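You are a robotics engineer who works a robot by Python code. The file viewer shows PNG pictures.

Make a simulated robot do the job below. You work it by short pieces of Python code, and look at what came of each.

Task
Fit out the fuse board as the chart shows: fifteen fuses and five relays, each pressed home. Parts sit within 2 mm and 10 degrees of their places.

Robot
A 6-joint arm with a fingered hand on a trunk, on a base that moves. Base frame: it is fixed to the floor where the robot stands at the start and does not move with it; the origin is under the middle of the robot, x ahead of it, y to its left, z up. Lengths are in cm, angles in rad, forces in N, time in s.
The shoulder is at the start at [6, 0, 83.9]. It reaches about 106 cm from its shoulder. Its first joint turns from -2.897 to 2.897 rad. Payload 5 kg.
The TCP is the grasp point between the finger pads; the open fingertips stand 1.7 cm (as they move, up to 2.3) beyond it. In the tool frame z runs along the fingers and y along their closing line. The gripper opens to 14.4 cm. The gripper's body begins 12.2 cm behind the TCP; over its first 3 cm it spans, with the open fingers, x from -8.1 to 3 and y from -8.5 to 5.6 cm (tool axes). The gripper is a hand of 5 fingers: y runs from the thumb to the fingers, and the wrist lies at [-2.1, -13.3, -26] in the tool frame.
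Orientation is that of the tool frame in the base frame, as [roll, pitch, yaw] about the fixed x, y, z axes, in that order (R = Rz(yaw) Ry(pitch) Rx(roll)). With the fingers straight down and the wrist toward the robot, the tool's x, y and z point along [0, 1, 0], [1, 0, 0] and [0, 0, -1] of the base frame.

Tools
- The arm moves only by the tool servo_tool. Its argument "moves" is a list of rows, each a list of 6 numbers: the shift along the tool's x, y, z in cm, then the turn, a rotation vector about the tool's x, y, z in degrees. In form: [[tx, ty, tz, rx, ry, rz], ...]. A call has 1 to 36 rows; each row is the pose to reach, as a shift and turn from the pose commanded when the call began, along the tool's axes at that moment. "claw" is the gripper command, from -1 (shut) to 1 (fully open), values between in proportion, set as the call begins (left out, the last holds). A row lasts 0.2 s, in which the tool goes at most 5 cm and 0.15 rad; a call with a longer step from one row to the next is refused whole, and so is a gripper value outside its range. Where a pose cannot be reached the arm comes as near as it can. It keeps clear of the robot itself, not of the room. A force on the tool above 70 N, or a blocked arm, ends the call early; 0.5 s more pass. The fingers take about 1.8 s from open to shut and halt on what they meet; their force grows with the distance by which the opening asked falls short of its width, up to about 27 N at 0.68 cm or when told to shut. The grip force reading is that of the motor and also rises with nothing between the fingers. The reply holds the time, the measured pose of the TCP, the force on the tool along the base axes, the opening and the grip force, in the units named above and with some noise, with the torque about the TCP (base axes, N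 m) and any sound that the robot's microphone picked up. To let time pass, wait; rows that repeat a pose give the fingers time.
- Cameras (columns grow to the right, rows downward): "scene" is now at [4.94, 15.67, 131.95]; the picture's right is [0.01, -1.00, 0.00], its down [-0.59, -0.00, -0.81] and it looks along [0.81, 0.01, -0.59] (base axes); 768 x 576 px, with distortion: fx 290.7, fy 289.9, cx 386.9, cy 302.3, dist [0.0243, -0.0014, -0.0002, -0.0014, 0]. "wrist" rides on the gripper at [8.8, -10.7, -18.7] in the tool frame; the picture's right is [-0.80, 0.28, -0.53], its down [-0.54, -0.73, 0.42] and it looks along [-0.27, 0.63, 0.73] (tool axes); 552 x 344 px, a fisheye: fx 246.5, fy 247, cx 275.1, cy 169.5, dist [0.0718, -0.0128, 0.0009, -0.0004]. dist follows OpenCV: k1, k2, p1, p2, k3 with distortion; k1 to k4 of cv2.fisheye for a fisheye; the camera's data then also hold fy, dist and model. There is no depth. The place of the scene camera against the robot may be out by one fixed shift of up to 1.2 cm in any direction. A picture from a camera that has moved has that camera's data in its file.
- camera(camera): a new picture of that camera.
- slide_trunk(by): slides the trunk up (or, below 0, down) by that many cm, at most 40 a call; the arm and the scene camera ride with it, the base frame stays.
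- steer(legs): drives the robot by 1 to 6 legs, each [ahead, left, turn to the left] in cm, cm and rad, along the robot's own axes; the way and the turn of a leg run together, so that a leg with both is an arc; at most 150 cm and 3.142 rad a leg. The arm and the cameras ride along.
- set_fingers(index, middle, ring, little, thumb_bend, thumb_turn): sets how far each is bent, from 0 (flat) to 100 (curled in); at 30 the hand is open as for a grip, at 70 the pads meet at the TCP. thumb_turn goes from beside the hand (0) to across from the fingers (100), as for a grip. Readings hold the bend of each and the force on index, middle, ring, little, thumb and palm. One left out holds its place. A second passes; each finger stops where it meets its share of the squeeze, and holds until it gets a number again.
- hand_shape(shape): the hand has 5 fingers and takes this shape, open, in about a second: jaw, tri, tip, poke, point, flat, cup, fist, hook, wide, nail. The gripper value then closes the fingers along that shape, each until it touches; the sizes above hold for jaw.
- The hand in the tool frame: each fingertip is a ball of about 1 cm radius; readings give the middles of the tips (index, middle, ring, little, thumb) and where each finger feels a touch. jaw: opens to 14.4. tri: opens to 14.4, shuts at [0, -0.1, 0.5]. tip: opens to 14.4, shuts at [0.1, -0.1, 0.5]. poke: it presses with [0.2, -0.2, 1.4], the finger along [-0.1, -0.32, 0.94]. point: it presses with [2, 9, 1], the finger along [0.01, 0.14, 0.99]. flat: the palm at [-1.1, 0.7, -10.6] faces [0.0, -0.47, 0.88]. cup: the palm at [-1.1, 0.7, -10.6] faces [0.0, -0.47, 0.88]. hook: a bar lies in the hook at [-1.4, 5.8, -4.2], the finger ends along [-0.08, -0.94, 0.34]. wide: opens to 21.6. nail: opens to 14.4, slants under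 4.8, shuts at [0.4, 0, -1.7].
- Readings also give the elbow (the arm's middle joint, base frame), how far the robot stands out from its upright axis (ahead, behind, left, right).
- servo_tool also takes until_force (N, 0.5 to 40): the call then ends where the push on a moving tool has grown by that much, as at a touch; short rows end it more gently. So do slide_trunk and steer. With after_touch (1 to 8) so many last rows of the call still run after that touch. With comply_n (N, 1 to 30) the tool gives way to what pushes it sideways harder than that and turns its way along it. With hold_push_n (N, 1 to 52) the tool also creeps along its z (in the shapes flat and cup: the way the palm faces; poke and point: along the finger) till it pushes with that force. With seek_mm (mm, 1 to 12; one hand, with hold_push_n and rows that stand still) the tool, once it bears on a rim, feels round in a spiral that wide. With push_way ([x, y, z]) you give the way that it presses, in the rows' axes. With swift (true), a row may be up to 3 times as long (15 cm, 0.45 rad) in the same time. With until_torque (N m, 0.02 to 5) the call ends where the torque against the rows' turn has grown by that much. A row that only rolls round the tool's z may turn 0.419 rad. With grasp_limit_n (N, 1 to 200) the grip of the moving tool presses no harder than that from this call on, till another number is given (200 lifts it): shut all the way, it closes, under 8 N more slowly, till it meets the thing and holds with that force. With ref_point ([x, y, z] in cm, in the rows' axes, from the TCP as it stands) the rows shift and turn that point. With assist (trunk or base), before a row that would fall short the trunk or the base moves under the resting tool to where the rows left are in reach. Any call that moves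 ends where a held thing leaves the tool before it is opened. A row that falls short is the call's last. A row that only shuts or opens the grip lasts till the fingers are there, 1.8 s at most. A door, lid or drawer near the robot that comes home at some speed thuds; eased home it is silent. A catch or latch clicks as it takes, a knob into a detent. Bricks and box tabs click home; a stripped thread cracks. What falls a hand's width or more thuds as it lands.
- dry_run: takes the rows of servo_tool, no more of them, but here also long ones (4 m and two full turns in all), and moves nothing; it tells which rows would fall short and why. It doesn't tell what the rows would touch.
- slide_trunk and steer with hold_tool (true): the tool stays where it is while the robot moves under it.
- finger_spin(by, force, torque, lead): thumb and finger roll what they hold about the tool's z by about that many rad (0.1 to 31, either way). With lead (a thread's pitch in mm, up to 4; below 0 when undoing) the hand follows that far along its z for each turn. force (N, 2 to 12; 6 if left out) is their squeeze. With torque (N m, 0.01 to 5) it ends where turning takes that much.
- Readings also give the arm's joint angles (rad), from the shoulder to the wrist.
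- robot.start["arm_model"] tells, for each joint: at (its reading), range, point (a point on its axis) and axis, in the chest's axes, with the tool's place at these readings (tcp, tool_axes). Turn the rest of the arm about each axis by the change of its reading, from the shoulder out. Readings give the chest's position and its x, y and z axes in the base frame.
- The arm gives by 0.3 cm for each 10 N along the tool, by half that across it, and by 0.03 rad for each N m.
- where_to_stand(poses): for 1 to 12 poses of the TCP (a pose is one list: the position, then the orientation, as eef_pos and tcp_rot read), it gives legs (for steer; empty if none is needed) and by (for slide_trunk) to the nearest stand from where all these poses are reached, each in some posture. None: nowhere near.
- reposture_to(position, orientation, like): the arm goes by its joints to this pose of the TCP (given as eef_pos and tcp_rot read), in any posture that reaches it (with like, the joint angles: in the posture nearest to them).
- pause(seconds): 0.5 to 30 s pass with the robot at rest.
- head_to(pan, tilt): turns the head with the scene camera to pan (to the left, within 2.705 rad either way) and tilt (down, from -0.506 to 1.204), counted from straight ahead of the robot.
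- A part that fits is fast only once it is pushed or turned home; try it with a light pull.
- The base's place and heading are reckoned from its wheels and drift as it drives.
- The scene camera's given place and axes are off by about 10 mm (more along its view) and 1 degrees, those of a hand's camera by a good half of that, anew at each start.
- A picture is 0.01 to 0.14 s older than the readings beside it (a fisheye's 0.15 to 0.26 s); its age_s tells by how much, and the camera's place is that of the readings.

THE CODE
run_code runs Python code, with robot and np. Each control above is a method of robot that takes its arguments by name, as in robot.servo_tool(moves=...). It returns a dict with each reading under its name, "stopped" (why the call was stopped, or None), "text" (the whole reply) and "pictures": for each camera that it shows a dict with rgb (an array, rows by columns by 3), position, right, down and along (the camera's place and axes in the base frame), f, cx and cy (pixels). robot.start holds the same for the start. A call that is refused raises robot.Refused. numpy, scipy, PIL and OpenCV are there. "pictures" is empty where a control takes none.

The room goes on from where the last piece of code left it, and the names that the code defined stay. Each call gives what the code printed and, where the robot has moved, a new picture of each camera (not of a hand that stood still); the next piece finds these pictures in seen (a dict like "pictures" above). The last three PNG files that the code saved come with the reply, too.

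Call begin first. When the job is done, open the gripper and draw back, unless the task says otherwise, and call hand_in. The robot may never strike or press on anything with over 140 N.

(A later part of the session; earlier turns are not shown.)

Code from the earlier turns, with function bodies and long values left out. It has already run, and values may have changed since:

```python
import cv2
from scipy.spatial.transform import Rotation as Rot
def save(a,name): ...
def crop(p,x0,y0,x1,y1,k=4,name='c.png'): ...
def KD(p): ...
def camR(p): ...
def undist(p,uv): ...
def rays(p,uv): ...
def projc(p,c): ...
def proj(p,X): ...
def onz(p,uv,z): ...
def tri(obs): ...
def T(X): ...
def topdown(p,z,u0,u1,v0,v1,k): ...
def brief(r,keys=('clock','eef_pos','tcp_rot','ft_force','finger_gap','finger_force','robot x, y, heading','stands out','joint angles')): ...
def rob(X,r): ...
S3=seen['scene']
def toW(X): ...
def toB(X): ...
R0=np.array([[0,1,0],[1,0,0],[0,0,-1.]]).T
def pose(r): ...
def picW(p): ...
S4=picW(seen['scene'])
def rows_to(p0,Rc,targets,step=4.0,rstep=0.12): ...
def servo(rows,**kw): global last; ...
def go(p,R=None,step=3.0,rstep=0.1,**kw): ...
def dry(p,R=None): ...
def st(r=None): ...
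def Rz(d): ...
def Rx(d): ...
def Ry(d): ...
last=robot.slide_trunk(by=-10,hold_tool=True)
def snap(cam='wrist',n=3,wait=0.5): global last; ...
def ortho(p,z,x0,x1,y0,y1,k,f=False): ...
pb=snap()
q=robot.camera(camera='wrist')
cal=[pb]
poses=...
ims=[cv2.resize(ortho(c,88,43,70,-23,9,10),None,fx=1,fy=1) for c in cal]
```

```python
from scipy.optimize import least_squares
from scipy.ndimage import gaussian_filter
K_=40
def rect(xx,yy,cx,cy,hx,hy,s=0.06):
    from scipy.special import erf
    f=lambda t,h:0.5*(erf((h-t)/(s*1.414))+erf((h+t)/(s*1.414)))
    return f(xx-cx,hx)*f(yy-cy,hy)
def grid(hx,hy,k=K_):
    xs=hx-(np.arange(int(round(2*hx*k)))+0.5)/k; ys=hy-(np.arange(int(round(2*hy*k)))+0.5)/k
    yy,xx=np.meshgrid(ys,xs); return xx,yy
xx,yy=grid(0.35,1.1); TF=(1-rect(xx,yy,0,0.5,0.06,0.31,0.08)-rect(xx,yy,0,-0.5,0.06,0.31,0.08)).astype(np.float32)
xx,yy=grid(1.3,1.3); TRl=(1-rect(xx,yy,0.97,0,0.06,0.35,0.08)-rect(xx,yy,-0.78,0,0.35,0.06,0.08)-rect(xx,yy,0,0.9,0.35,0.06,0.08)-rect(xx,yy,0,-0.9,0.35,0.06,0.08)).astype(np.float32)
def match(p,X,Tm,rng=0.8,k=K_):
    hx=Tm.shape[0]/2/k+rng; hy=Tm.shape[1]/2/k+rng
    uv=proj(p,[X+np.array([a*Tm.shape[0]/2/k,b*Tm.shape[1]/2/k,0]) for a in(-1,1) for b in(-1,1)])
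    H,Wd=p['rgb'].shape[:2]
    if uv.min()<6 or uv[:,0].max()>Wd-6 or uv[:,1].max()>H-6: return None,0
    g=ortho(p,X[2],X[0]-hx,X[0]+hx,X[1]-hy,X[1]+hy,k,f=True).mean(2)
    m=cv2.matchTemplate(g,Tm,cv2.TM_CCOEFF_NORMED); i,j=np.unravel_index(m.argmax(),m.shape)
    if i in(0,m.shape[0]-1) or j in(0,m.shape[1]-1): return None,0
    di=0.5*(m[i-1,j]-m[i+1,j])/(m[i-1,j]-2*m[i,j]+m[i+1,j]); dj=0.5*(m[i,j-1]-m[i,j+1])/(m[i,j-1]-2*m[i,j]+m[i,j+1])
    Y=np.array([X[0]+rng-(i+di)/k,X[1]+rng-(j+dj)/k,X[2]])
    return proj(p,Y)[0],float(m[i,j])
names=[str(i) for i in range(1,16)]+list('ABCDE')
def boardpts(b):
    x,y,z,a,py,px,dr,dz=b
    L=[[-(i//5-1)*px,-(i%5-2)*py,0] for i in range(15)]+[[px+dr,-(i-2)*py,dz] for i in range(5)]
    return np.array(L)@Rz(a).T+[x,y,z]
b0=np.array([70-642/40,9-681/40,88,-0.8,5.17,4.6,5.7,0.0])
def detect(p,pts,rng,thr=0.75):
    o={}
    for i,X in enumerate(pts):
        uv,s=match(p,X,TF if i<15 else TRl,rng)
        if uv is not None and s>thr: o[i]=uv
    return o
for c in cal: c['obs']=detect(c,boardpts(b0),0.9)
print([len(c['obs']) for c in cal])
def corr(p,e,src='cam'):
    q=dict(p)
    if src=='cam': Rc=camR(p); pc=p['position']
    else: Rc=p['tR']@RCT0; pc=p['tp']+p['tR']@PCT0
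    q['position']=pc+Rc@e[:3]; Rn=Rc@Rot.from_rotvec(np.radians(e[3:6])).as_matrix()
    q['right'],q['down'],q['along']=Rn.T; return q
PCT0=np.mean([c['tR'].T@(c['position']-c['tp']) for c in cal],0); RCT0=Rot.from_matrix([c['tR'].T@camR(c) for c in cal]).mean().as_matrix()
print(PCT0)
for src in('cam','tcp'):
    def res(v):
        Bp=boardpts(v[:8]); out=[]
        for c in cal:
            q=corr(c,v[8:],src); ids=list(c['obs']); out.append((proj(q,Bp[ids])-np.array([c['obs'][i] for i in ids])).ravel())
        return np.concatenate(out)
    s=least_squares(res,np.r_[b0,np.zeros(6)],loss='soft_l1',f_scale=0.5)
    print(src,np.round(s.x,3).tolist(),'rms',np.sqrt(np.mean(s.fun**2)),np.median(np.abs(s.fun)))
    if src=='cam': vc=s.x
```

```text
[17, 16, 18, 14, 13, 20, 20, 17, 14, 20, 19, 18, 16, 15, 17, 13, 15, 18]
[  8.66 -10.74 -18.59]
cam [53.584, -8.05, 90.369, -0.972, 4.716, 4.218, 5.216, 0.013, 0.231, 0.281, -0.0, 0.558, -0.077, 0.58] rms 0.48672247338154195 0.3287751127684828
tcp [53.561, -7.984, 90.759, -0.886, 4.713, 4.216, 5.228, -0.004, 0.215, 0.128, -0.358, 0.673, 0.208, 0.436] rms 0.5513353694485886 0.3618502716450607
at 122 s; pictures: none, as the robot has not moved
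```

```python
xx,yy=grid(0.33,1.0); TF=(1-rect(xx,yy,0,0.46,0.05,0.28,0.07)-rect(xx,yy,0,-0.46,0.05,0.28,0.07)).astype(np.float32)
xx,yy=grid(1.2,1.2); TRl=(1-rect(xx,yy,0.88,0,0.05,0.32,0.07)-rect(xx,yy,-0.72,0,0.32,0.05,0.07)-rect(xx,yy,0,0.83,0.32,0.05,0.07)-rect(xx,yy,0,-0.83,0.32,0.05,0.07)).astype(np.float32)
for c in cal: c['obs']=detect(corr(c,vc[8:]),boardpts(vc[:8]),0.35,0.8)
print([len(c['obs']) for c in cal])
def pnp(q,Bp,obs,prior=(0.15,0.2),sig=0.12):
    ids=list(obs); uv=np.array([obs[i] for i in ids])
    def res(e): return np.r_[(proj(corr(q,e),Bp[ids])-uv).ravel()/sig,e[:3]/prior[0],e[3:]/prior[1]]
    s=least_squares(res,np.zeros(6),loss='soft_l1',f_scale=2)
    return corr(q,s.x),s.x,np.sqrt(np.mean((s.fun[:-6]*sig)**2))
# joint fit with per-picture pose noise
def resj(v,src):
    Bp=boardpts(v[:8]); out=[]
    for k,c in enumerate(cal):
        e=v[14+6*k:20+6*k]
        q=corr(corr(c,v[8:14],src),e); ids=list(c['obs']); out.append((proj(q,Bp[ids])-np.array([c['obs'][i] for i in ids])).ravel()/0.1)
        out.append(e[:3]/0.07); out.append(e[3:]/0.1)
    return np.concatenate(out)
sol={}
for src in('cam','tcp'):
    s=least_squares(resj,np.r_[vc,np.zeros(6*len(cal))],args=(src,),loss='soft_l1',f_scale=2)
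    sol[src]=s.x; cov=np.linalg.inv(s.jac.T@s.jac)
    print(src,np.round(s.x[:14],3).tolist(),'cost',s.cost); print(' sd',np.round(np.sqrt(np.diag(cov))[:14],3).tolist()); print(' per-picture sd',s.x[14:].reshape(-1,6).std(0))
v=sol['cam']; Bp=boardpts(v[:8])
acc=[];
for k,c in enumerate(cal):
    q=corr(corr(c,v[8:14]),v[14+6*k:20+6*k]); c['q']=q; ids=list(c['obs']); d=proj(q,Bp[ids])-np.array([c['obs'][i] for i in ids])
    print(k,np.sqrt((d**2).mean()).round(3),v[14+6*k:20+6*k])
im=np.median([ortho(c['q'],v[2],46,66,-21,5,50,f=True) for c in cal],0)
im=np.clip(im,0,255).astype(np.uint8)
for X in Bp: cv2.circle(im,(int((5-X[1])*50),int((66-X[0])*50)),2,(255,0,0),-1)
save(im,'a.png')
```

```text
[17, 15, 17, 14, 14, 20, 20, 17, 14, 20, 19, 18, 16, 15, 18, 13, 15, 18]
cam [53.566, -8.081, 90.373, -0.701, 4.708, 4.212, 5.222, -0.004, 0.194, 0.305, 0.021, 0.651, -0.077, 0.294] cost 122.08691449937938
 sd [0.056, 0.061, 0.114, 0.14, 0.019, 0.017, 0.021, 0.01, 0.068, 0.064, 0.084, 0.083, 0.068, 0.109]
 per-picture sd [0.05 0.05 0.05 0.03 0.04 0.04]
tcp [53.547, -7.984, 90.804, -0.652, 4.704, 4.208, 5.219, -0.009, 0.317, 0.108, -0.317, 0.658, -0.094, 0.246] cost 131.45445478211587
 sd [0.058, 0.065, 0.114, 0.141, 0.018, 0.016, 0.02, 0.01, 0.072, 0.067, 0.085, 0.083, 0.067, 0.11]
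 per-picture sd [0.05 0.06 0.06 0.06 0.04 0.05]
0 0.062 [-0.02 -0.02  0.01 -0.01  0.03  0.05]
1 0.059 [-0.03  0.04  0.02 -0.01  0.01 -0.01]
2 0.052 [0.04 0.03 0.04 0.03 0.04 0.01]
3 0.061 [ 0.03  0.13  0.01 -0.02  0.06  0.02]
4 0.056 [-0.03 -0.05  0.04  0.    0.04  0.02]
5 0.062 [ 0.03  0.04  0.02 -0.07  0.04 -0.03]
6 0.063 [-0.09 -0.03  0.01 -0.02 -0.03  0.01]
7 0.056 [-0.   -0.03 -0.06 -0.02 -0.04 -0.06]
8 0.085 [-0.03 -0.04 -0.1   0.01 -0.03  0.02]
9 0.051 [ 0.08 -0.06 -0.03  0.03 -0.03  0.02]
10 0.049 [-0.    0.03 -0.04  0.04 -0.05 -0.09]
11 0.08 [ 0.02 -0.02 -0.02  0.02 -0.07  0.02]
12 0.035 [ 0.12  0.04 -0.07 -0.01  0.1   0.04]
13 0.071 [-0.04 -0.1  -0.    0.06 -0.02  0.01]
14 0.058 [-0.01 -0.01 -0.03 -0.02  0.01 -0.03]
15 0.065 [-0.04  0.    0.07  0.04  0.   -0.01]
16 0.074 [ 0.03  0.02  0.03 -0.   -0.03  0.03]
17 0.062 [-0.04  0.04  0.12 -0.04 -0.03 -0.05]
at 122 s; pictures: a.png
```

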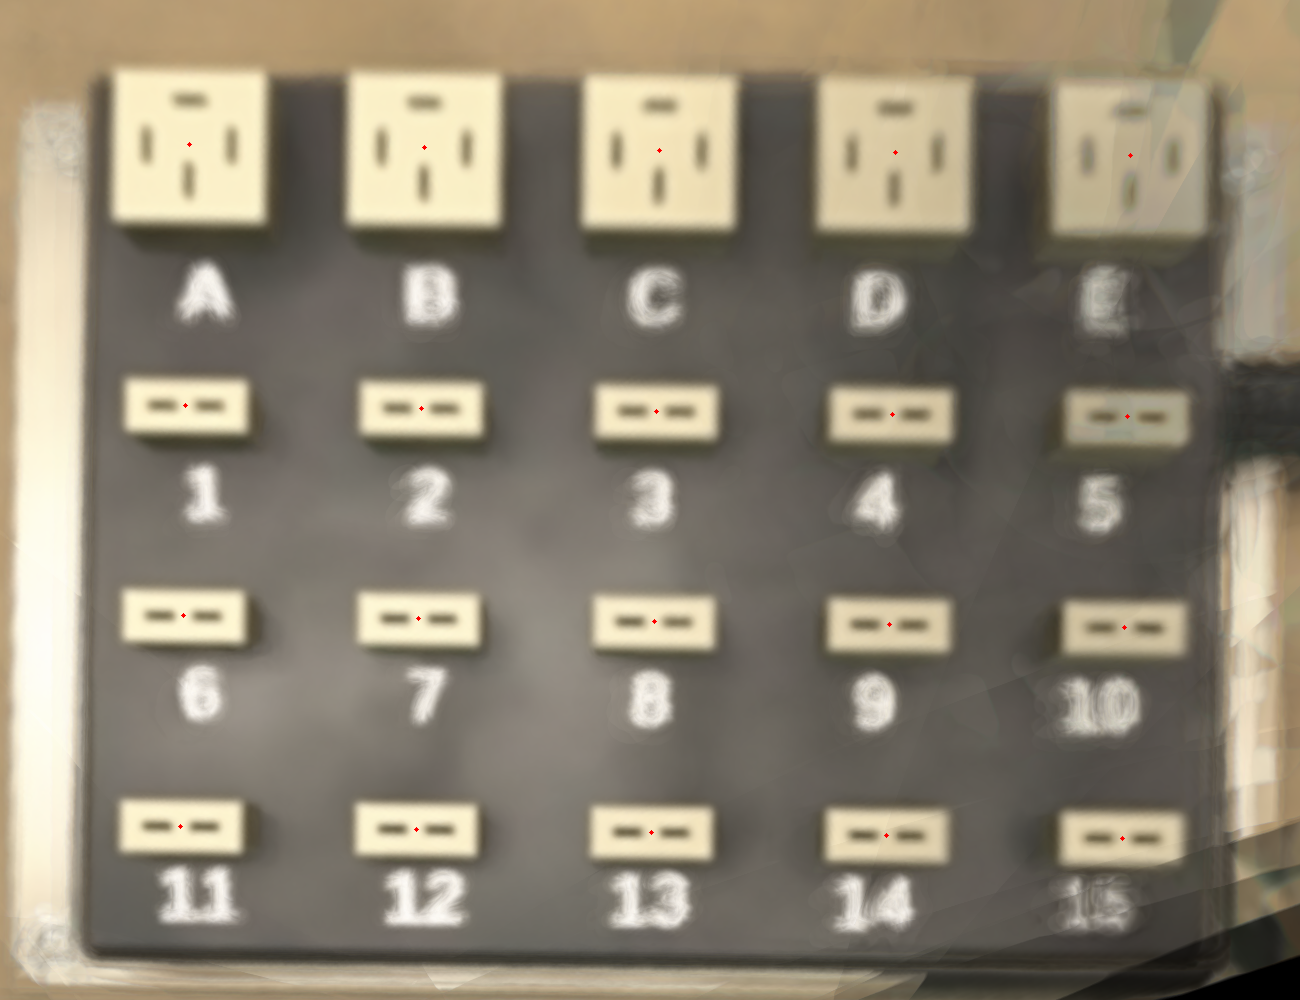

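```python
EC=sol['cam'][8:14].copy(); BP=boardpts(sol['cam'][:8]); BA=sol['cam'][3]
ET=sol['tcp'][8:14].copy()
def cw(p): return corr(p,EC)
tr=[]
for p,R in [([60,-2,99],R0),([60,6,98],R0),([60,14,97],R0),([54,14,97],R0),([60,22,97],R0),([54,22,97],R0),([60,29,97],R0),([54,20,98],Ry(20)@R0),([58,16,98],Rz(-25)@R0),([60,16,104],R0)]:
    t=dry(p,R).split('\n')[0]
    if 'every row' not in t: print(p,t); continue
    go(p,R); c=snap(wait=0.8); tr.append(c); st()
ims=[ortho(cw(c),88.5,43,70,8,46,12) for c in tr]
while len(ims)%3: ims.append(ims[0]*0)
save(np.vstack([np.hstack(ims[i:i+3]) for i in range(0,len(ims),3)]),'a.png')
save(ortho(cw(tr[4]),88.5,44,69,10,45,40),'b.png')
```

```text
t 124.2 p [60.02 -1.77 98.9 ] rot [ 0.06  0.21 -0.24] F [-0.19  0.07  1.  ] gap 2.08 gf 0.1 q [0.098, -0.117, 0.0, 1.703, -0.216, 1.072, -0.407] elbow [  5.84  -0.01 121.47] chest [ 0.08 -0.15 86.02] stop None
t 126.8 p [59.78  5.9  98.03] rot [ 0.11 -0.38 -0.19] F [-0.09  0.58 -0.5 ] gap 2.08 gf 0.1 q [-0.091, -0.127, 0.0, 1.738, -0.347, 1.031, -0.155] elbow [  5.22  -0.06 121.82] chest [ 0.07 -0.14 86.02] stop None
t 128.7 p [60.3  13.95 96.91] rot [0.06 0.32 0.27] F [ 0.04 -0.45 -0.2 ] gap 2.08 gf 0.1 q [-0.276, -0.068, 0.0, 1.7, -0.485, 1.047, 0.068] elbow [  7.44   0.67 121.95] chest [-0.06  0.19 86.08] stop None
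t 130.4 p [53.84 13.75 97.04] rot [-0.06 -0.26 -0.24] F [-0.35 -0.07 -0.2 ] gap 2.08 gf 0.1 q [-0.328, -0.246, 0.0, 1.873, -0.538, 1.061, 0.14] elbow [  1.22  -1.55 121.59] chest [-0.09  0.19 86.07] stop None
t 132.5 p [60.02 22.32 97.08] rot [-0.06 -0.15  0.22] F [ 1.08 -0.   -1.  ] gap 2.08 gf 0.0 q [-0.457, 0.003, 0.0, 1.623, -0.632, 1.105, 0.271] elbow [  9.67   1.56 121.49] chest [-0.06  0.21 86.07] stop None
t 134.3 p [54.11 21.59 96.93] rot [-0.    0.15  0.16] F [-0.65  0.26 -1.3 ] gap 2.08 gf 0.0 q [-0.51, -0.148, 0.0, 1.78, -0.668, 1.126, 0.326] elbow [  4.91  -0.6  121.79] chest [-0.08  0.2  86.07] stop None
t 136.4 p [59.88 29.15 97.09] rot [ 0.06  0.03 -0.47] F [ 0.26  0.11 -0.3 ] gap 2.08 gf 0.0 q [-0.586, 0.103, 0.0, 1.508, -0.731, 1.187, 0.394] elbow [ 12.29   4.31 120.89] chest [-0.06  0.23 86.07] stop None
t 138.4 p [53.95 20.1  98.02] rot [-0.25 20.03  0.12] F [0.58 0.63 0.3 ] gap 2.08 gf 0.0 q [-0.384, 0.089, 0.0, 1.428, -0.593, 1.611, -0.089] elbow [ 12.53   2.56 121.05] chest [-0.06  0.21 86.07] stop None
t 140.8 p [58.18 15.86 97.94] rot [  0.13   0.3  -24.83] F [ 0.26  0.11 -0.5 ] gap 2.08 gf 0.0 q [-0.459, -0.038, 0.0, 1.644, -0.918, 1.361, 0.635] elbow [  8.31   1.01 121.39] chest [-0.07  0.2  86.07] stop None
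t 143.0 p [ 60.06  16.03 103.88] rot [ 0.11 -0.43  0.1 ] F [ 0.46  0.35 -0.3 ] gap 2.08 gf 0.2 q [-0.328, -0.045, 0.0, 1.508, -0.567, 1.246, 0.028] elbow [  8.31   0.8  121.73] chest [-0.06  0.19 86.07] stop None
at 143 s; pictures: scene, wrist, a.png, b.png
```

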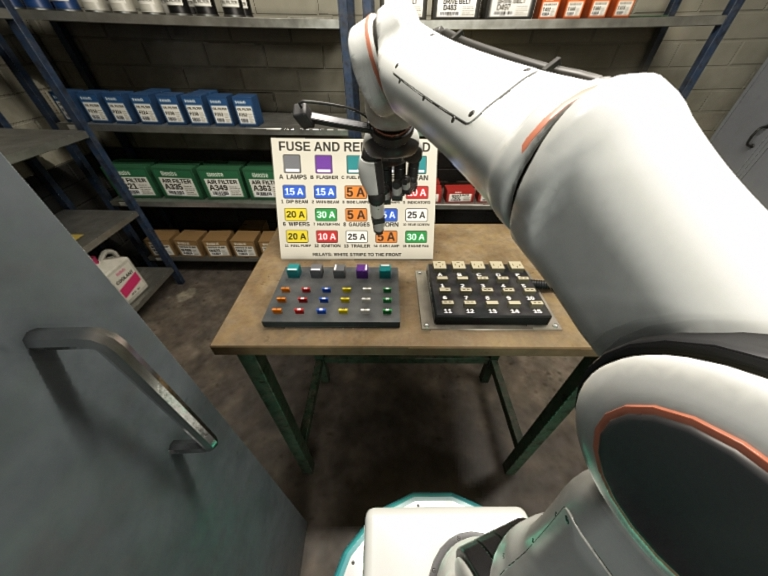

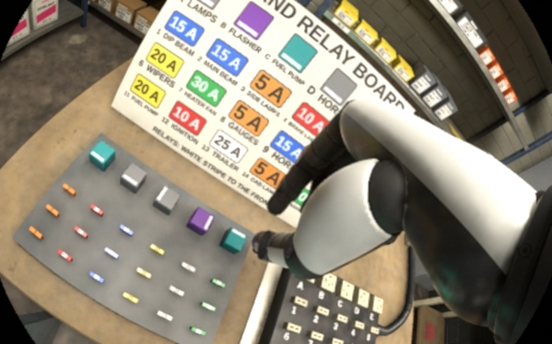

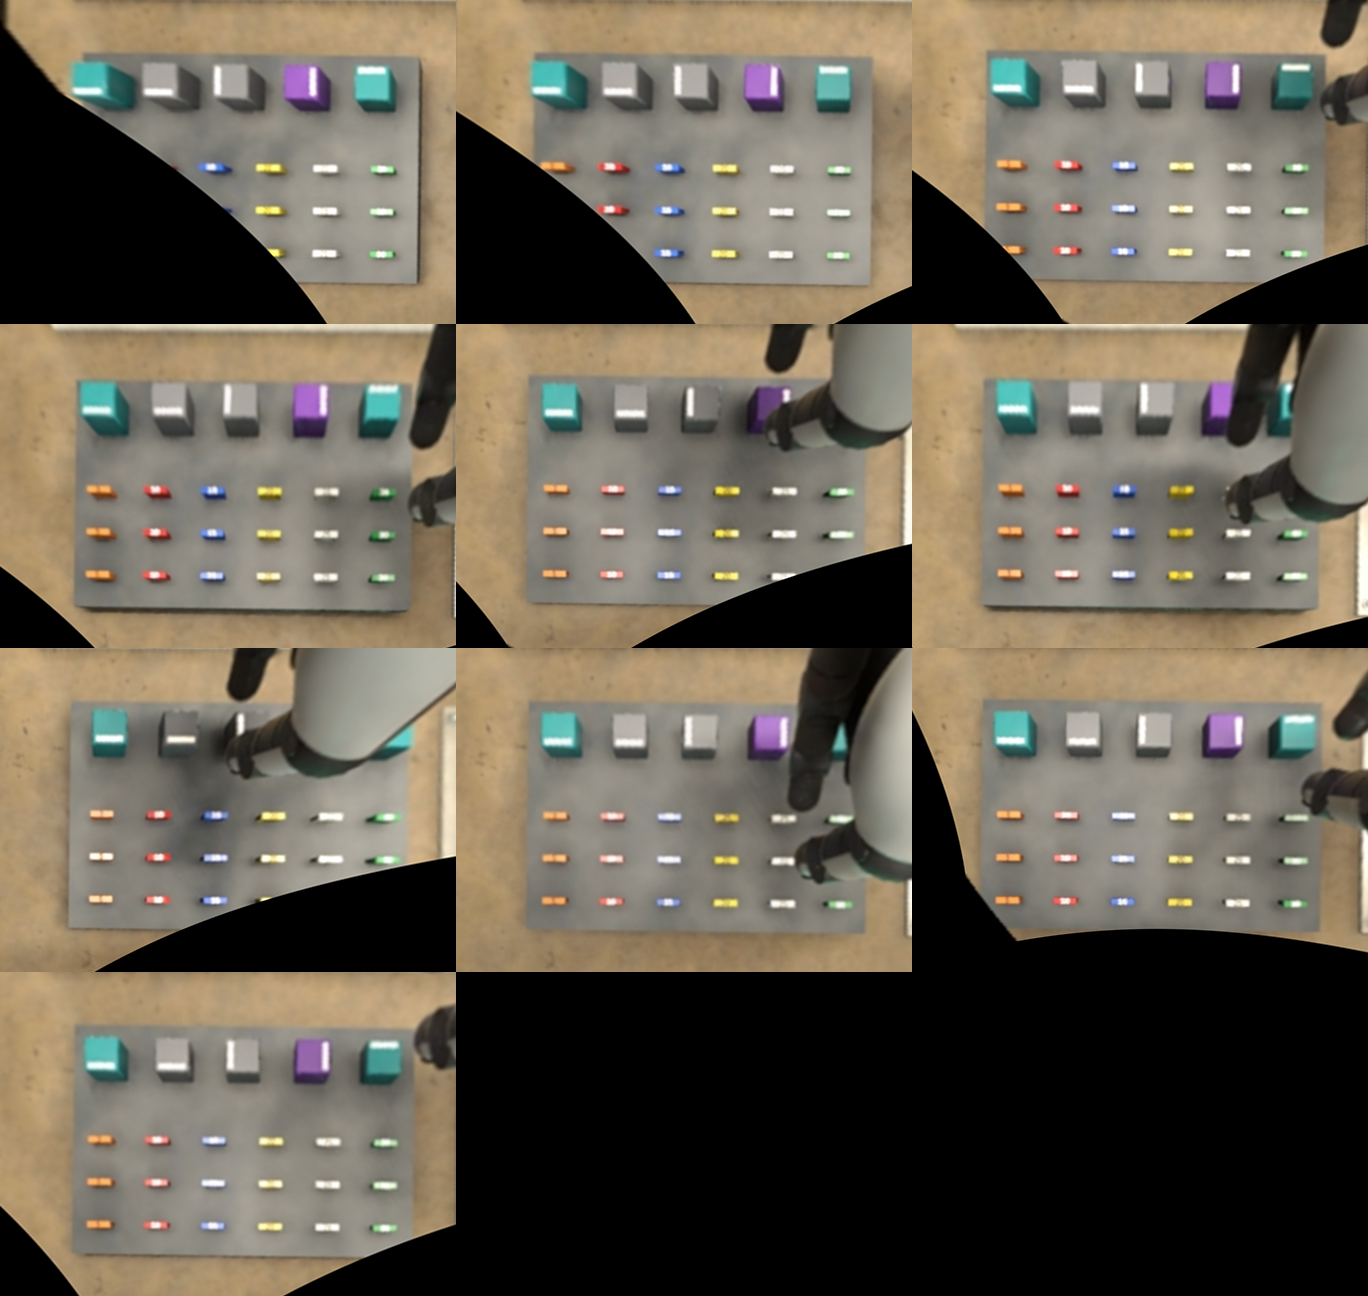

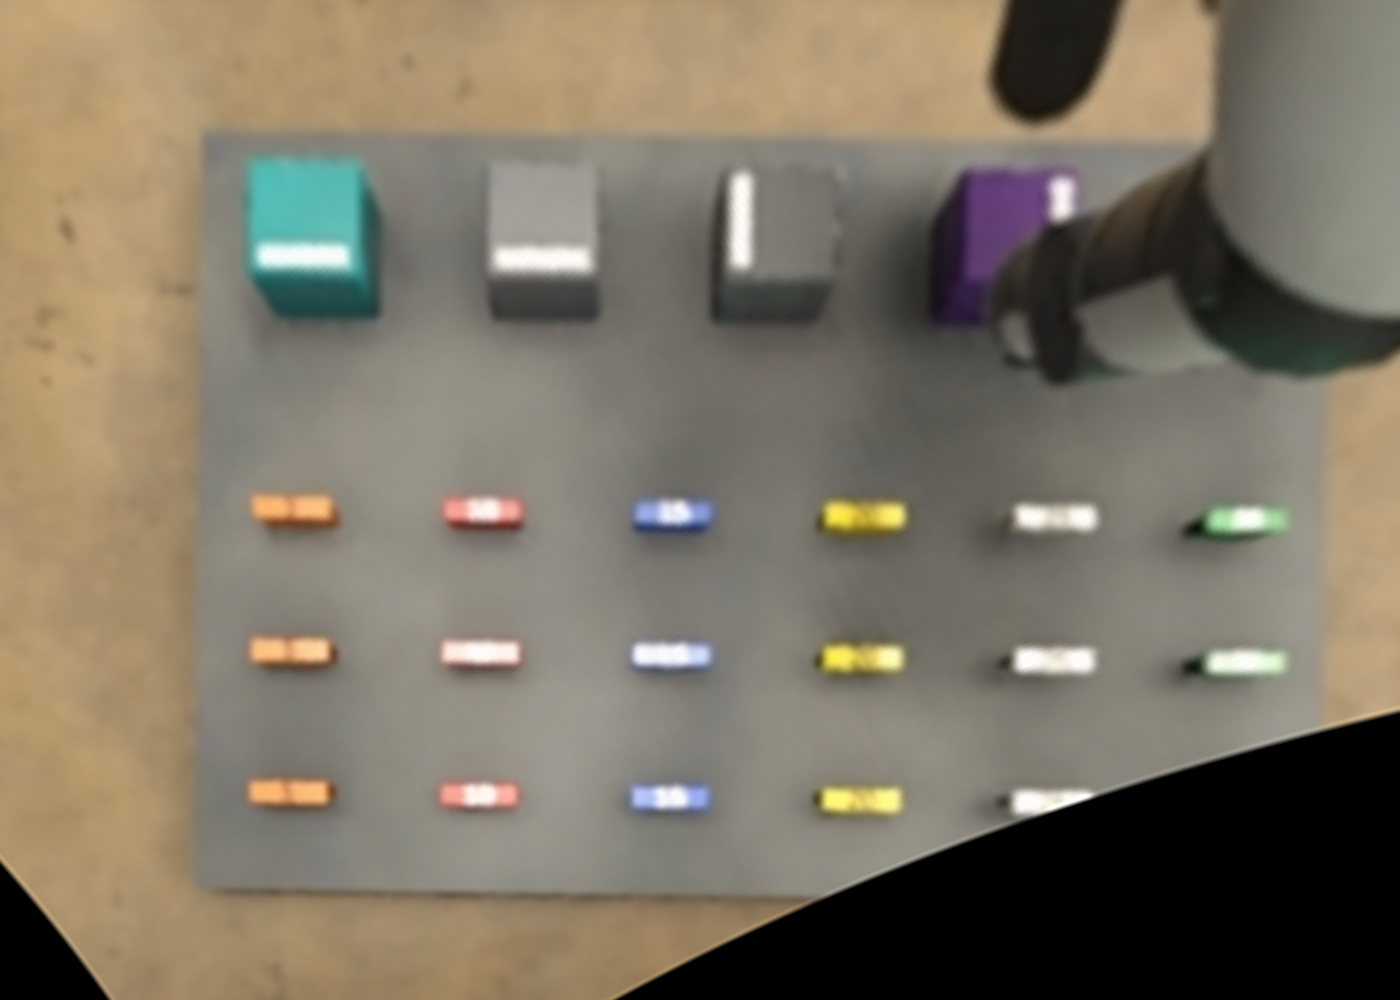

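```python
xx,yy=grid(0.6,1.35); TU=rect(xx,yy,0,0,0.28,1.0,0.07).astype(np.float32)
def matchV(p,X,Tm,rng=0.5,k=K_,ch=lambda g:np.minimum(g.max(2),215)):
    hx=Tm.shape[0]/2/k+rng; hy=Tm.shape[1]/2/k+rng
    uv=proj(p,[X+np.array([a*Tm.shape[0]/2/k,b*Tm.shape[1]/2/k,0]) for a in(-1,1) for b in(-1,1)])
    H,Wd=p['rgb'].shape[:2]
    if uv.min()<4 or uv[:,0].max()>Wd-4 or uv[:,1].max()>H-4: return None,0
    g=ch(ortho(p,X[2],X[0]-hx,X[0]+hx,X[1]-hy,X[1]+hy,k,f=True)).astype(np.float32)
    m=cv2.matchTemplate(g,Tm,cv2.TM_CCOEFF_NORMED); i,j=np.unravel_index(m.argmax(),m.shape)
    if i in(0,m.shape[0]-1) or j in(0,m.shape[1]-1): return None,0
    di=0.5*(m[i-1,j]-m[i+1,j])/(m[i-1,j]-2*m[i,j]+m[i+1,j]); dj=0.5*(m[i,j-1]-m[i,j+1])/(m[i,j-1]-2*m[i,j]+m[i,j+1])
    Y=np.array([X[0]+rng-(i+di)/k,X[1]+rng-(j+dj)/k,X[2]])
    return proj(p,Y)[0],float(m[i,j])
xx,yy=grid(0.5,1.35); TSh=rect(xx,yy,0,0,0.28,1.13,0.08).astype(np.float32); TSv=TSh.T.copy()
minch=lambda g:g.min(2)
SD=[(-1,0),(-1,0),(0,1),(0,-1),(1,0)]  # stripe side of tray relays (x,y)
def traypts(t):
    x,y,z,a,py,px,dr,pr,dz,so,oy=t
    L=[[(i//6-1)*px,-(i%6-2.5)*py,0] for i in range(18)]+[[dr+SD[i][0]*so,oy-(i-2)*pr+SD[i][1]*so,dz] for i in range(5)]
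    return np.array(L)@Rz(a).T+[x,y,z]
t0=np.array([69-658/40,45-766/40,88.5,-0.7,4.75,3.55,10.3,5.6,1.5,0.9,0])
def detectT(p,pts,rng,thr=0.85,skip=()):
    o={}
    for i,X in enumerate(pts):
        if i in skip: continue
        if i<18: uv,s=matchV(p,X,TU,rng)
        else: uv,s=matchV(p,X,TSh if SD[i-18][0] else TSv,rng,ch=minch)
        if uv is not None and s>thr: o[i]=uv
    return o
tcur=t0.copy()
for c in tr: c['q']=cw(c)
for it,rng in enumerate((1.0,0.5,0.3)):
    for c in tr:
        c['obs']=detectT(c['q'],traypts(tcur),rng); c['bobs']=detect(c['q'],BP,0.3,0.8)
    print([len(c['obs']) for c in tr],[len(c['bobs']) for c in tr])
    def resT(v):
        Tp=traypts(v[:11]); out=[]
        for k,c in enumerate(tr):
            e=v[11+6*k:17+6*k]; q=corr(cw(c),e); ids=list(c['obs'])
            out.append((proj(q,Tp[ids])-np.array([c['obs'][i] for i in ids])).ravel()/0.2)
            ids=list(c['bobs'])
            if ids: out.append((proj(q,BP[ids])-np.array([c['bobs'][i] for i in ids])).ravel()/0.1)
            out.append(e[:3]/0.07); out.append(e[3:]/0.08)
        return np.concatenate(out)
    s=least_squares(resT,np.r_[tcur,np.zeros(6*len(tr))],loss='soft_l1',f_scale=1.5); tcur=s.x[:11]
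    for k,c in enumerate(tr): c['q']=corr(cw(c),s.x[11+6*k:17+6*k])
    print(np.round(tcur,3).tolist(),s.cost)
TP=traypts(tcur)
print(s.x[11:].reshape(-1,6))
for i in range(23):
    d=[onz(c['q'],[c['obs'][i]],TP[i][2])[0]-TP[i] for c in tr if i in c['obs']]
    print(i,TP[i],len(d),np.mean(d,0)[:2],np.std(d,0)[:2])
im=np.median([ortho(c['q'],tcur[2],46,67,10,42,40,f=True) for c in tr],0)
im=np.clip(im,0,255).astype(np.uint8)
for X in TP[:18]: cv2.circle(im,(int((42-X[1])*40),int((67-X[0])*40)),2,(0,0,0),-1)
im2=np.median([ortho(c['q'],TP[18][2],59,67,10,42,40,f=True) for c in tr],0)
im2=np.clip(im2,0,255).astype(np.uint8)
for X in TP[18:]: cv2.circle(im2,(int((42-X[1])*40),int((67-X[0])*40)),2,(0,0,0),-1)
save(np.vstack([im2,im]),'a.png')
```

```text
[12, 16, 21, 21, 19, 18, 13, 21, 23, 23] [13, 9, 2, 8, 3, 6, 2, 11, 5, 4]
[52.402, 25.961, 88.985, -0.75, 4.698, 3.5, 10.003, 5.59, 1.24, 0.943, 0.006] 131.71167618198527
[12, 16, 21, 21, 19, 18, 12, 21, 23, 23] [13, 9, 6, 8, 3, 6, 2, 11, 5, 5]
[52.4, 25.961, 88.993, -0.745, 4.698, 3.499, 10.002, 5.59, 1.237, 0.944, 0.006] 142.35817459194348
[12, 16, 21, 21, 19, 18, 12, 21, 23, 23] [13, 9, 6, 8, 3, 6, 2, 11, 5, 5]
[52.4, 25.961, 88.994, -0.746, 4.698, 3.499, 10.002, 5.59, 1.237, 0.944, 0.006] 142.58794494641327
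[[-0.   -0.03 -0.12  0.02 -0.13  0.03]
 [-0.08 -0.03  0.04  0.07 -0.11 -0.02]
 [-0.11  0.16  0.05  0.04 -0.17  0.04]
 [ 0.06  0.02 -0.06  0.07 -0.16  0.14]
 [-0.07  0.08 -0.06 -0.   -0.09  0.03]
 [ 0.03  0.09 -0.09 -0.04  0.01  0.12]
 [-0.08 -0.03 -0.05  0.04 -0.06  0.08]
 [-0.03 -0.03  0.06  0.13  0.02  0.01]
 [ 0.01  0.09  0.18 -0.04 -0.05  0.04]
 [-0.11 -0.04  0.05  0.08 -0.04  0.06]]
0 [49.05 37.75 88.99] 7 [ 0.   -0.02] [0.01 0.02]
1 [48.99 33.05 88.99] 8 [ 0.01 -0.  ] [0.01 0.02]
2 [48.93 28.35 88.99] 7 [-0.    0.01] [0.01 0.01]
3 [48.87 23.66 88.99] 8 [-0. -0.] [0.01 0.02]
4 [48.81 18.96 88.99] 8 [-0.01 -0.  ] [0.01 0.01]
5 [48.75 14.26 88.99] 7 [-0.01 -0.05] [0.01 0.04]
6 [52.55 37.7  88.99] 8 [-0.   -0.02] [0.01 0.02]
7 [52.49 33.01 88.99] 8 [0.   0.01] [0.01 0.01]
8 [52.43 28.31 88.99] 9 [0.   0.01] [0.   0.02]
9 [52.37 23.61 88.99] 10 [-0. -0.] [0.01 0.02]
10 [52.31 18.91 88.99] 9 [-0.01  0.02] [0.01 0.03]
11 [52.25 14.22 88.99] 6 [-0.   -0.01] [0.01 0.03]
12 [56.05 37.66 88.99] 8 [ 0.   -0.02] [0.01 0.02]
13 [55.99 32.96 88.99] 9 [0.01 0.01] [0.01 0.01]
14 [55.93 28.26 88.99] 10 [-0.01  0.02] [0.01 0.01]
15 [55.87 23.57 88.99] 10 [-0.01  0.  ] [0.01 0.01]
16 [55.81 18.87 88.99] 8 [-0.01  0.01] [0.01 0.02]
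17 [55.75 14.17 88.99] 5 [ 0.01 -0.03] [0.01 0.03]
18 [61.6  37.03 90.23] 9 [-0.01  0.01] [0.   0.01]
19 [61.53 31.44 90.23] 10 [ 0.   -0.01] [0.01 0.02]
20 [62.41 26.78 90.23] 9 [-0.01 -0.01] [0.01 0.01]
21 [62.32 19.3  90.23] 7 [0.02 0.01] [0.02 0.01]
22 [63.2  14.65 90.23] 6 [ 0.02 -0.  ] [0.01 0.03]
at 143 s; pictures: a.png
```

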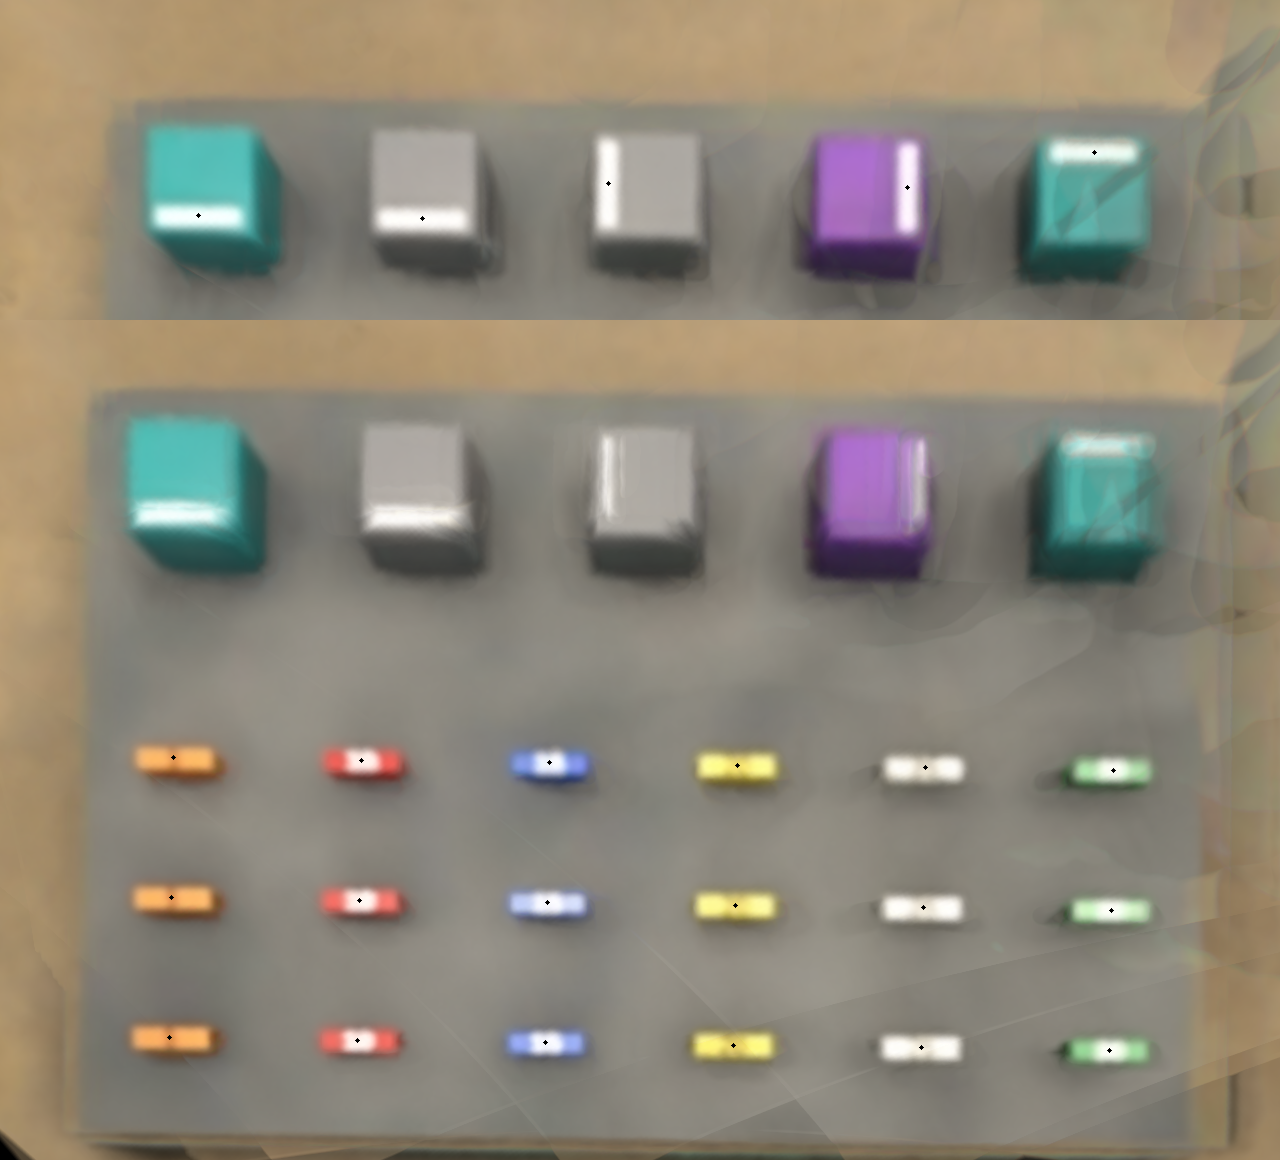

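```python
def sweep(pics,x0,x1,y0,y1,zs,k=20):
    out=[]
    for z in zs:
        ims=[]
        for c in pics:
            g=ortho(c['q'],z,x0,x1,y0,y1,k,f=True); g=g[...,0]-g[...,2] if CH=='rb' else g.mean(2); g=(g-g.mean())/g.std(); ims.append(g)
        out.append(np.mean(np.var(ims,0)))
    return np.array(out)
zs=np.arange(85,91,0.1)
CH='rb'
v=sweep([tr[i] for i in (2,3,4,5,6,7,8,9)],57,60,39,41,zs); print('tray left edge z',zs[v.argmin()],v.min())
v=sweep([tr[i] for i in (0,1,2,3,4,5,6,7,8,9)],63.8,66,33.2,34.6,zs); print('tray back edge z',zs[v.argmin()],v.min())
CH='g'
v=sweep([cal[i] for i in (0,1,2,3,5,6,7,8,9,10,11,12)],50.9,52.7,-4.5,-2.5,zs); print('board label z',zs[v.argmin()],v.min())
v=sweep([tr[i] for i in (2,3,4,5,6,7,8,9)],63,69,41.5,45,zs); print('table z',zs[v.argmin()],v.min())
crop(tr[0]['rgb'],0,60,200,260,6,'a.png')
r=robot.head_to(pan=0.7,tilt=0.3); Sd=snap('scene',2); save(Sd['rgb'],'b.png')
```

```text
tray left edge z 87.79999999999984 0.006095056
tray back edge z 87.99999999999983 0.014814491
board label z 89.09999999999977 0.0089794705
table z 85.79999999999995 0.090069205
at 145 s; pictures: scene, wrist, a.png, b.png
```

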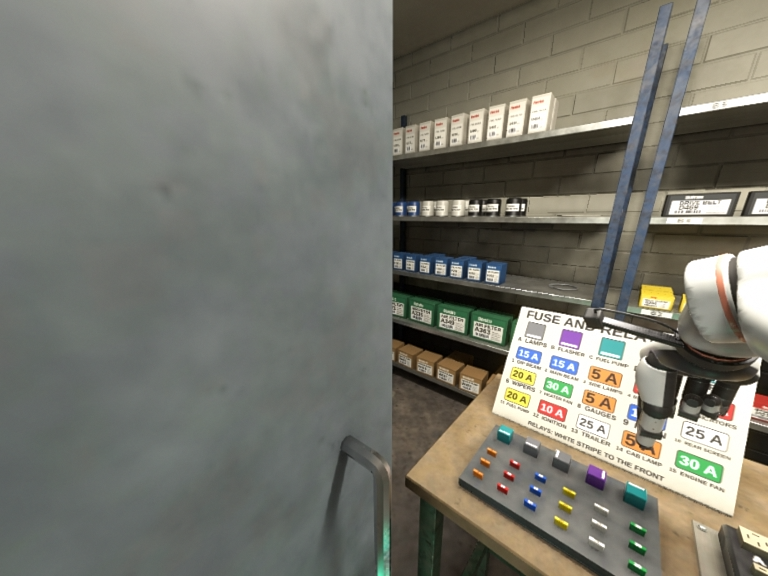

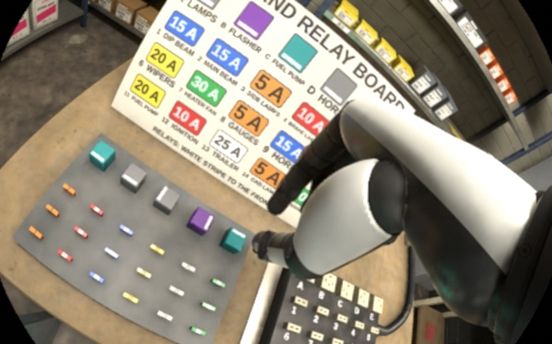

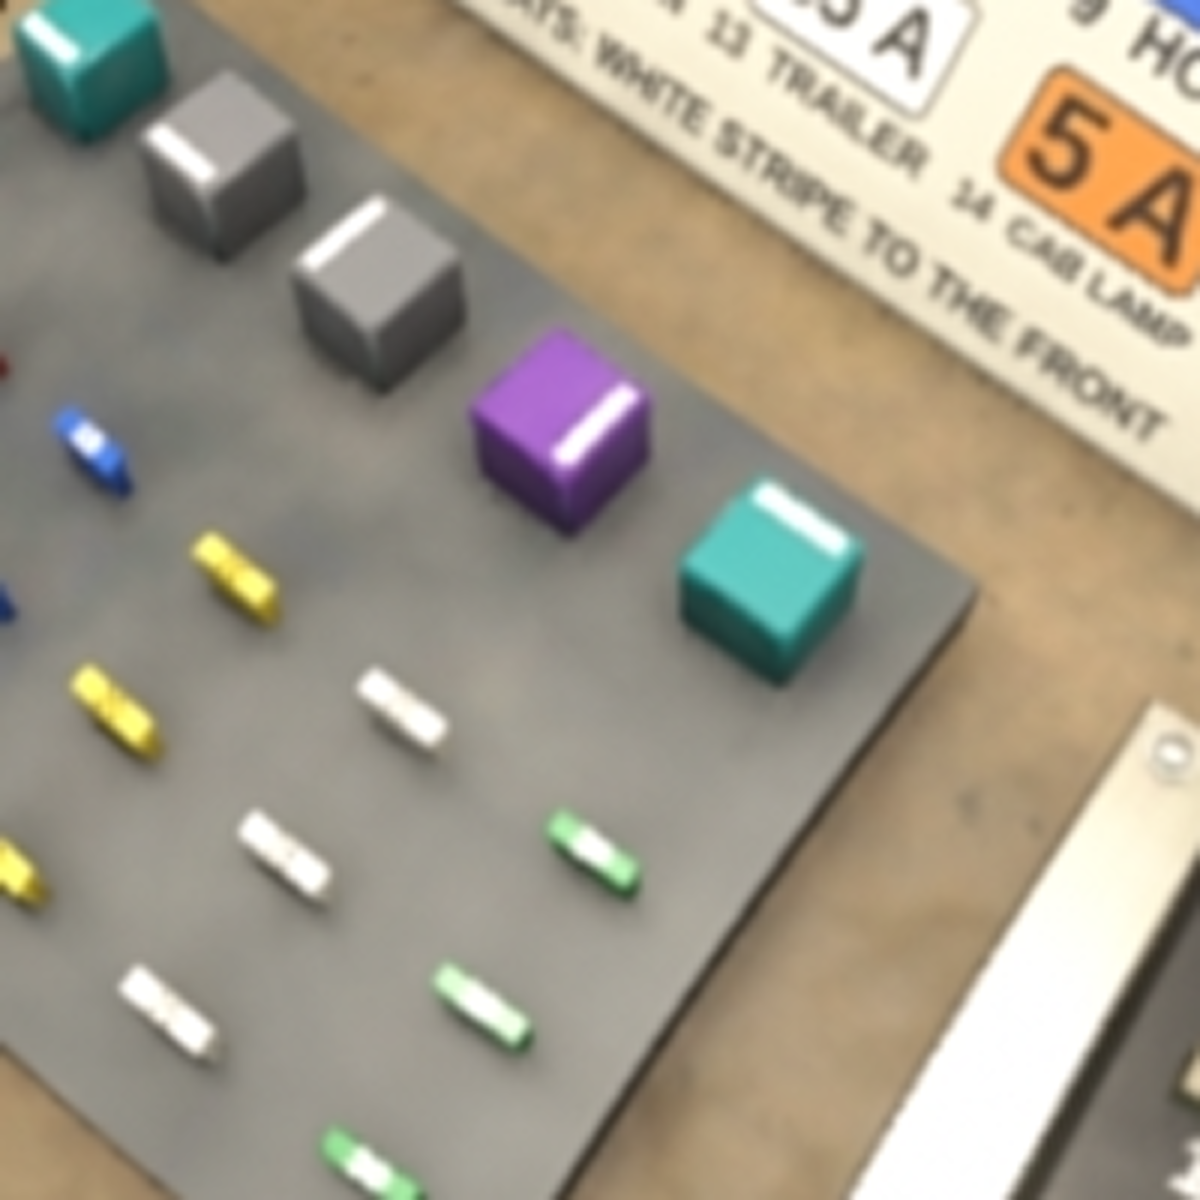

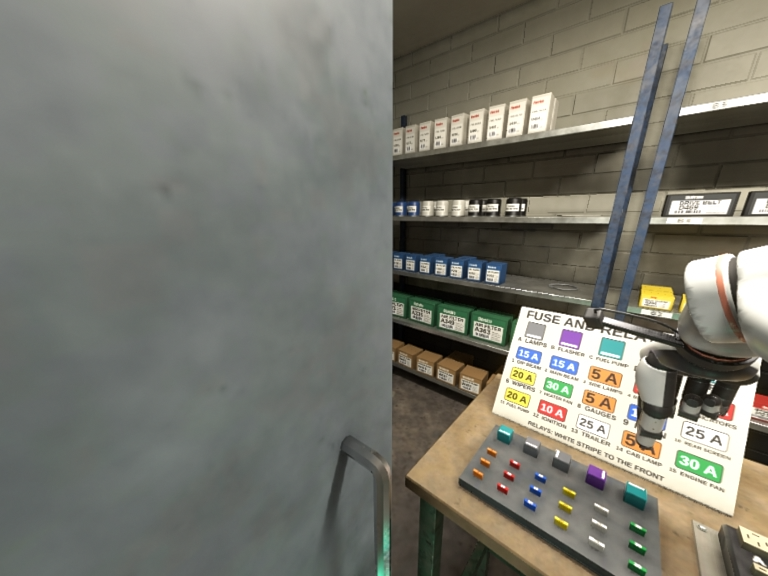

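```python
PCT=PCT0+RCT0@EC[:3]; RCT=RCT0@Rot.from_rotvec(np.radians(EC[3:])).as_matrix()
print('PCT',PCT)
def toolpose(q):
    Rt=camR(q)@RCT.T; return q['position']-Rt@PCT,Rt
gone=set(); filled=set()
def locate(c,verbose=True,rng=0.4):
    q0=cw(c); q=q0
    for rg in (rng,0.2):
        ot=detectT(q,TP,rg,0.85,skip=gone); ob={i:u for i,u in detect(q,BP,rg,0.8).items() if i not in filled}
        X=np.array([TP[i] for i in ot]+[BP[i] for i in ob]); uv=np.array([ot[i] for i in ot]+[ob[i] for i in ob]); sg=np.array([0.2]*len(ot)+[0.08]*len(ob))[:,None]
        def res(e): return np.r_[((proj(corr(q0,e),X)-uv)/sg).ravel(),e[:3]/0.1,e[3:]/0.1]
        s=least_squares(res,np.zeros(6),loss='cauchy',f_scale=2); q=corr(q0,s.x)
    c['q']=q; c['vp'],c['vR']=toolpose(q); c['n']=(len(ot),len(ob))
    if verbose: print('  vis',c['vp'],np.degrees(Rot.from_matrix(c['vR']@R0.T).as_rotvec()),'vis-read',c['vp']-c['tp'],'n',c['n'],'res',np.median(np.abs(s.fun[:-6])).round(2))
    return c
def shift(d,n=1,**kw):
    p0,Rc=pose(last); d=Rc.T@np.array(d,float)
    return servo([[float(v) for v in np.r_[d*(i+1)/n,0,0,0]] for i in range(n)],**kw)
def tips(r=None):
    r=last if r is None else r
    return np.array(r['fingertips'][0]),np.array(r['fingertips'][4])
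print(tri([(Sd,(349,442)),(picW(S3),(205,199)),(S4,(116,400))]))
d=rays(Sd,[(393,300)])[0]; print(Sd['position'],[Sd['position']+d*(y-Sd['position'][1])/d[1] for y in(43,44,45)])
last=robot.head_to(pan=0.0,tilt=0.75)
Ra=Rz(-0.72)@R0
go([58.6,16.5,93],Ra,claw=-0.8); c=locate(snap()); st(); print(tips())
go([58.6,16.5,90.6],Ra); c=locate(snap()); st()
r=shift([0,0,-1.8],18,until_force=2); st(); print(r['text'])
c=locate(snap()); st(); print(last['text']); ct=c
shift([0,0,3],3)
def toolproj(c,pts): return proj(c['q'],c['vp']+np.array(pts)@c['vR'].T)
def zoom(c,pts=(),k=10,box=(225,180,325,280),name=None,circ=()):
    x0,y0,x1,y1=box; a=cv2.resize(c['rgb'][y0:y1,x0:x1],None,fx=k,fy=k,interpolation=cv2.INTER_CUBIC)
    for u in pts: cv2.circle(a,(int((u[0]-x0+0.5)*k),int((u[1]-y0+0.5)*k)),2,(255,0,255),-1)
    if name: save(a,name)
    return a
pts=[]
for t in tips(c['r']):
    dv=t-PCT; dv/=np.linalg.norm(dv); a=np.cross(dv,[0,0,1]); a/=np.linalg.norm(a); b=np.cross(dv,a)
    pts+=[t]+[t+np.cos(w)*a+np.sin(w)*b for w in np.arange(0,6.28,0.2)]
zoom(c,toolproj(c,pts),name='a.png');
```

```text
PCT [  8.34 -10.89 -18.54]
(array([ 19.83,  43.28, 114.05]), [array([-4.3,  1. ]), array([ 1.1, -2.1]), array([4.2, 1.3])])
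[  3.2   23.36 137.93] [array([ 27.6 ,  43.  , 128.44]), array([ 28.84,  44.  , 127.96]), array([ 30.09,  45.  , 127.48])]
  vis [58.35 16.64 92.99] [ 0.09  0.17 -0.84] vis-read [-0.14  0.06 -0.02] n (20, 7) res 0.47
t 148.2 p [58.49 16.58 93.01] rot [ 0.12  0.15 -0.82] F [-0.3   0.87 -0.6 ] gap 1.52 gf 0.0 q [-0.358, -0.093, 0.0, 1.819, -0.557, 0.967, 0.251] elbow [  6.6    0.28 121.67] chest [-0.07  0.19 86.07] stop None
(array([0.13, 1.7 , 0.62]), array([-0.05, -1.77,  0.45]))
  vis [58.44 16.62 90.55] [ 0.03 -0.08 -0.76] vis-read [-0.16  0.11 -0.04] n (19, 7) res 0.46
t 149.3 p [58.6  16.51 90.59] rot [-0.11 -0.03 -0.82] F [-0.87  1.86  1.5 ] gap 1.32 gf 0.1 q [-0.358, -0.087, 0.0, 1.874, -0.557, 0.894, 0.3] elbow [  6.74   0.47 121.7 ] chest [-0.08  0.2  86.08] stop None
t 150.4 p [58.61 16.44 90.55] rot [-0.11 -0.03 -0.87] F [-1.6   1.39  0.6 ] gap 1.7 gf 0.0 q [-0.356, -0.087, 0.0, 1.874, -0.555, 0.892, 0.3] elbow [  6.59   0.43 121.7 ] chest [-0.08  0.2  86.07] stop stopped in row 3: the force on the tool changed by as much as was asked; the commanded pose now lies on the row's line, as far along as the tool got
clock: 150.4
eef_pos: [65.57, 27.08, 90.55]
tcp_rot: [3.141, 0.002, -2.776]
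ft_force: [-0.7, -2.0, 0.6]
wrist_torque: [-0.02, -0.01, 0.03]
finger_gap: 1.7
finger_force: 0.0
shape: tip
bend: [66.0, 93.0, 95.0, 96.0, 66.0, 100.0]
finger forces: [3.3, 0.0, 0.1, 0.1, 0.0, 0.0]
fingertips: [[0.11, 1.66, 0.45], [-1.16, -0.51, -6.59], [-3.51, -0.99, -7.84], [-5.16, -1.19, -8.85], [-0.05, -1.77, 0.45]]
touch: [[-0.57, 2.61, 0.34], -, -, -, -]
joint angles: [-0.356, -0.087, 0.0, 1.874, -0.555, 0.892, 0.3]
elbow: [99.77, -15.26, 121.7]
joints allow a turn about the tool's z of: [1.92, -2.269]
trunk travel left (down, up): [-27.0, 32.0]
robot x, y, heading: [102.96, -21.24, 1.958]
stands out: [64.5, 31.9, 31.9, 31.9]
chest position: [102.47, -21.37, 86.07]
chest axes: [[-0.3717, 0.9284, -0.0004], [-0.9284, -0.3717, -0.0009], [-0.001, 0.0001, 1.0]]
head pan, tilt: [0.002, 0.75]
stopped in row 3: the force on the tool changed by as much as was asked; the commanded pose now lies on the row's line, as far along as the tool got
  vis [58.44 16.58 90.57] [ 0.05 -0.04 -0.75] vis-read [-0.17  0.13 -0.01] n (17, 7) res 0.61
t 150.9 p [58.61 16.46 90.58] rot [-0.11 -0.03 -0.82] F [-3.04  2.08  1.2 ] gap 1.34 gf 0.1 q [-0.356, -0.087, 0.0, 1.874, -0.557, 0.892, 0.3] elbow [  6.9    0.53 121.59] chest [-0.09  0.2  86.08] stop None
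clock: 150.9
eef_pos: [65.56, 27.07, 90.58]
tcp_rot: [3.141, 0.002, -2.775]
ft_force: [-0.8, -3.6, 1.2]
mean force: [-0.58, -2.93, 1.53]
wrist_torque: [0.03, 0.02, 0.04]
finger_gap: 1.34
finger_force: 0.1
shape: tip
bend: [64.0, 93.0, 95.0, 96.0, 66.0, 100.0]
finger forces: [3.6, 0.1, 0.0, 0.0, 0.0, 0.0]
fingertips: [[0.14, 1.68, 0.64], [-1.16, -0.53, -6.71], [-3.51, -0.99, -7.84], [-5.16, -1.19, -8.85], [-0.05, -1.77, 0.45]]
touch: [[-0.55, 2.7, 0.43], -, -, -, -]
joint angles: [-0.356, -0.087, 0.0, 1.874, -0.557, 0.892, 0.3]
elbow: [99.56, -15.01, 121.59]
trunk travel left (down, up): [-27.0, 32.0]
robot x, y, heading: [102.96, -21.24, 1.958]
stands out: [64.5, 31.9, 31.9, 31.9]
chest position: [102.47, -21.38, 86.08]
chest axes: [[-0.3717, 0.9284, -0.0004], [-0.9284, -0.3717, -0.0009], [-0.001, 0.0, 1.0]]
head pan, tilt: [0.002, 0.75]
at 152 s; pictures: scene, wrist, a.png
```

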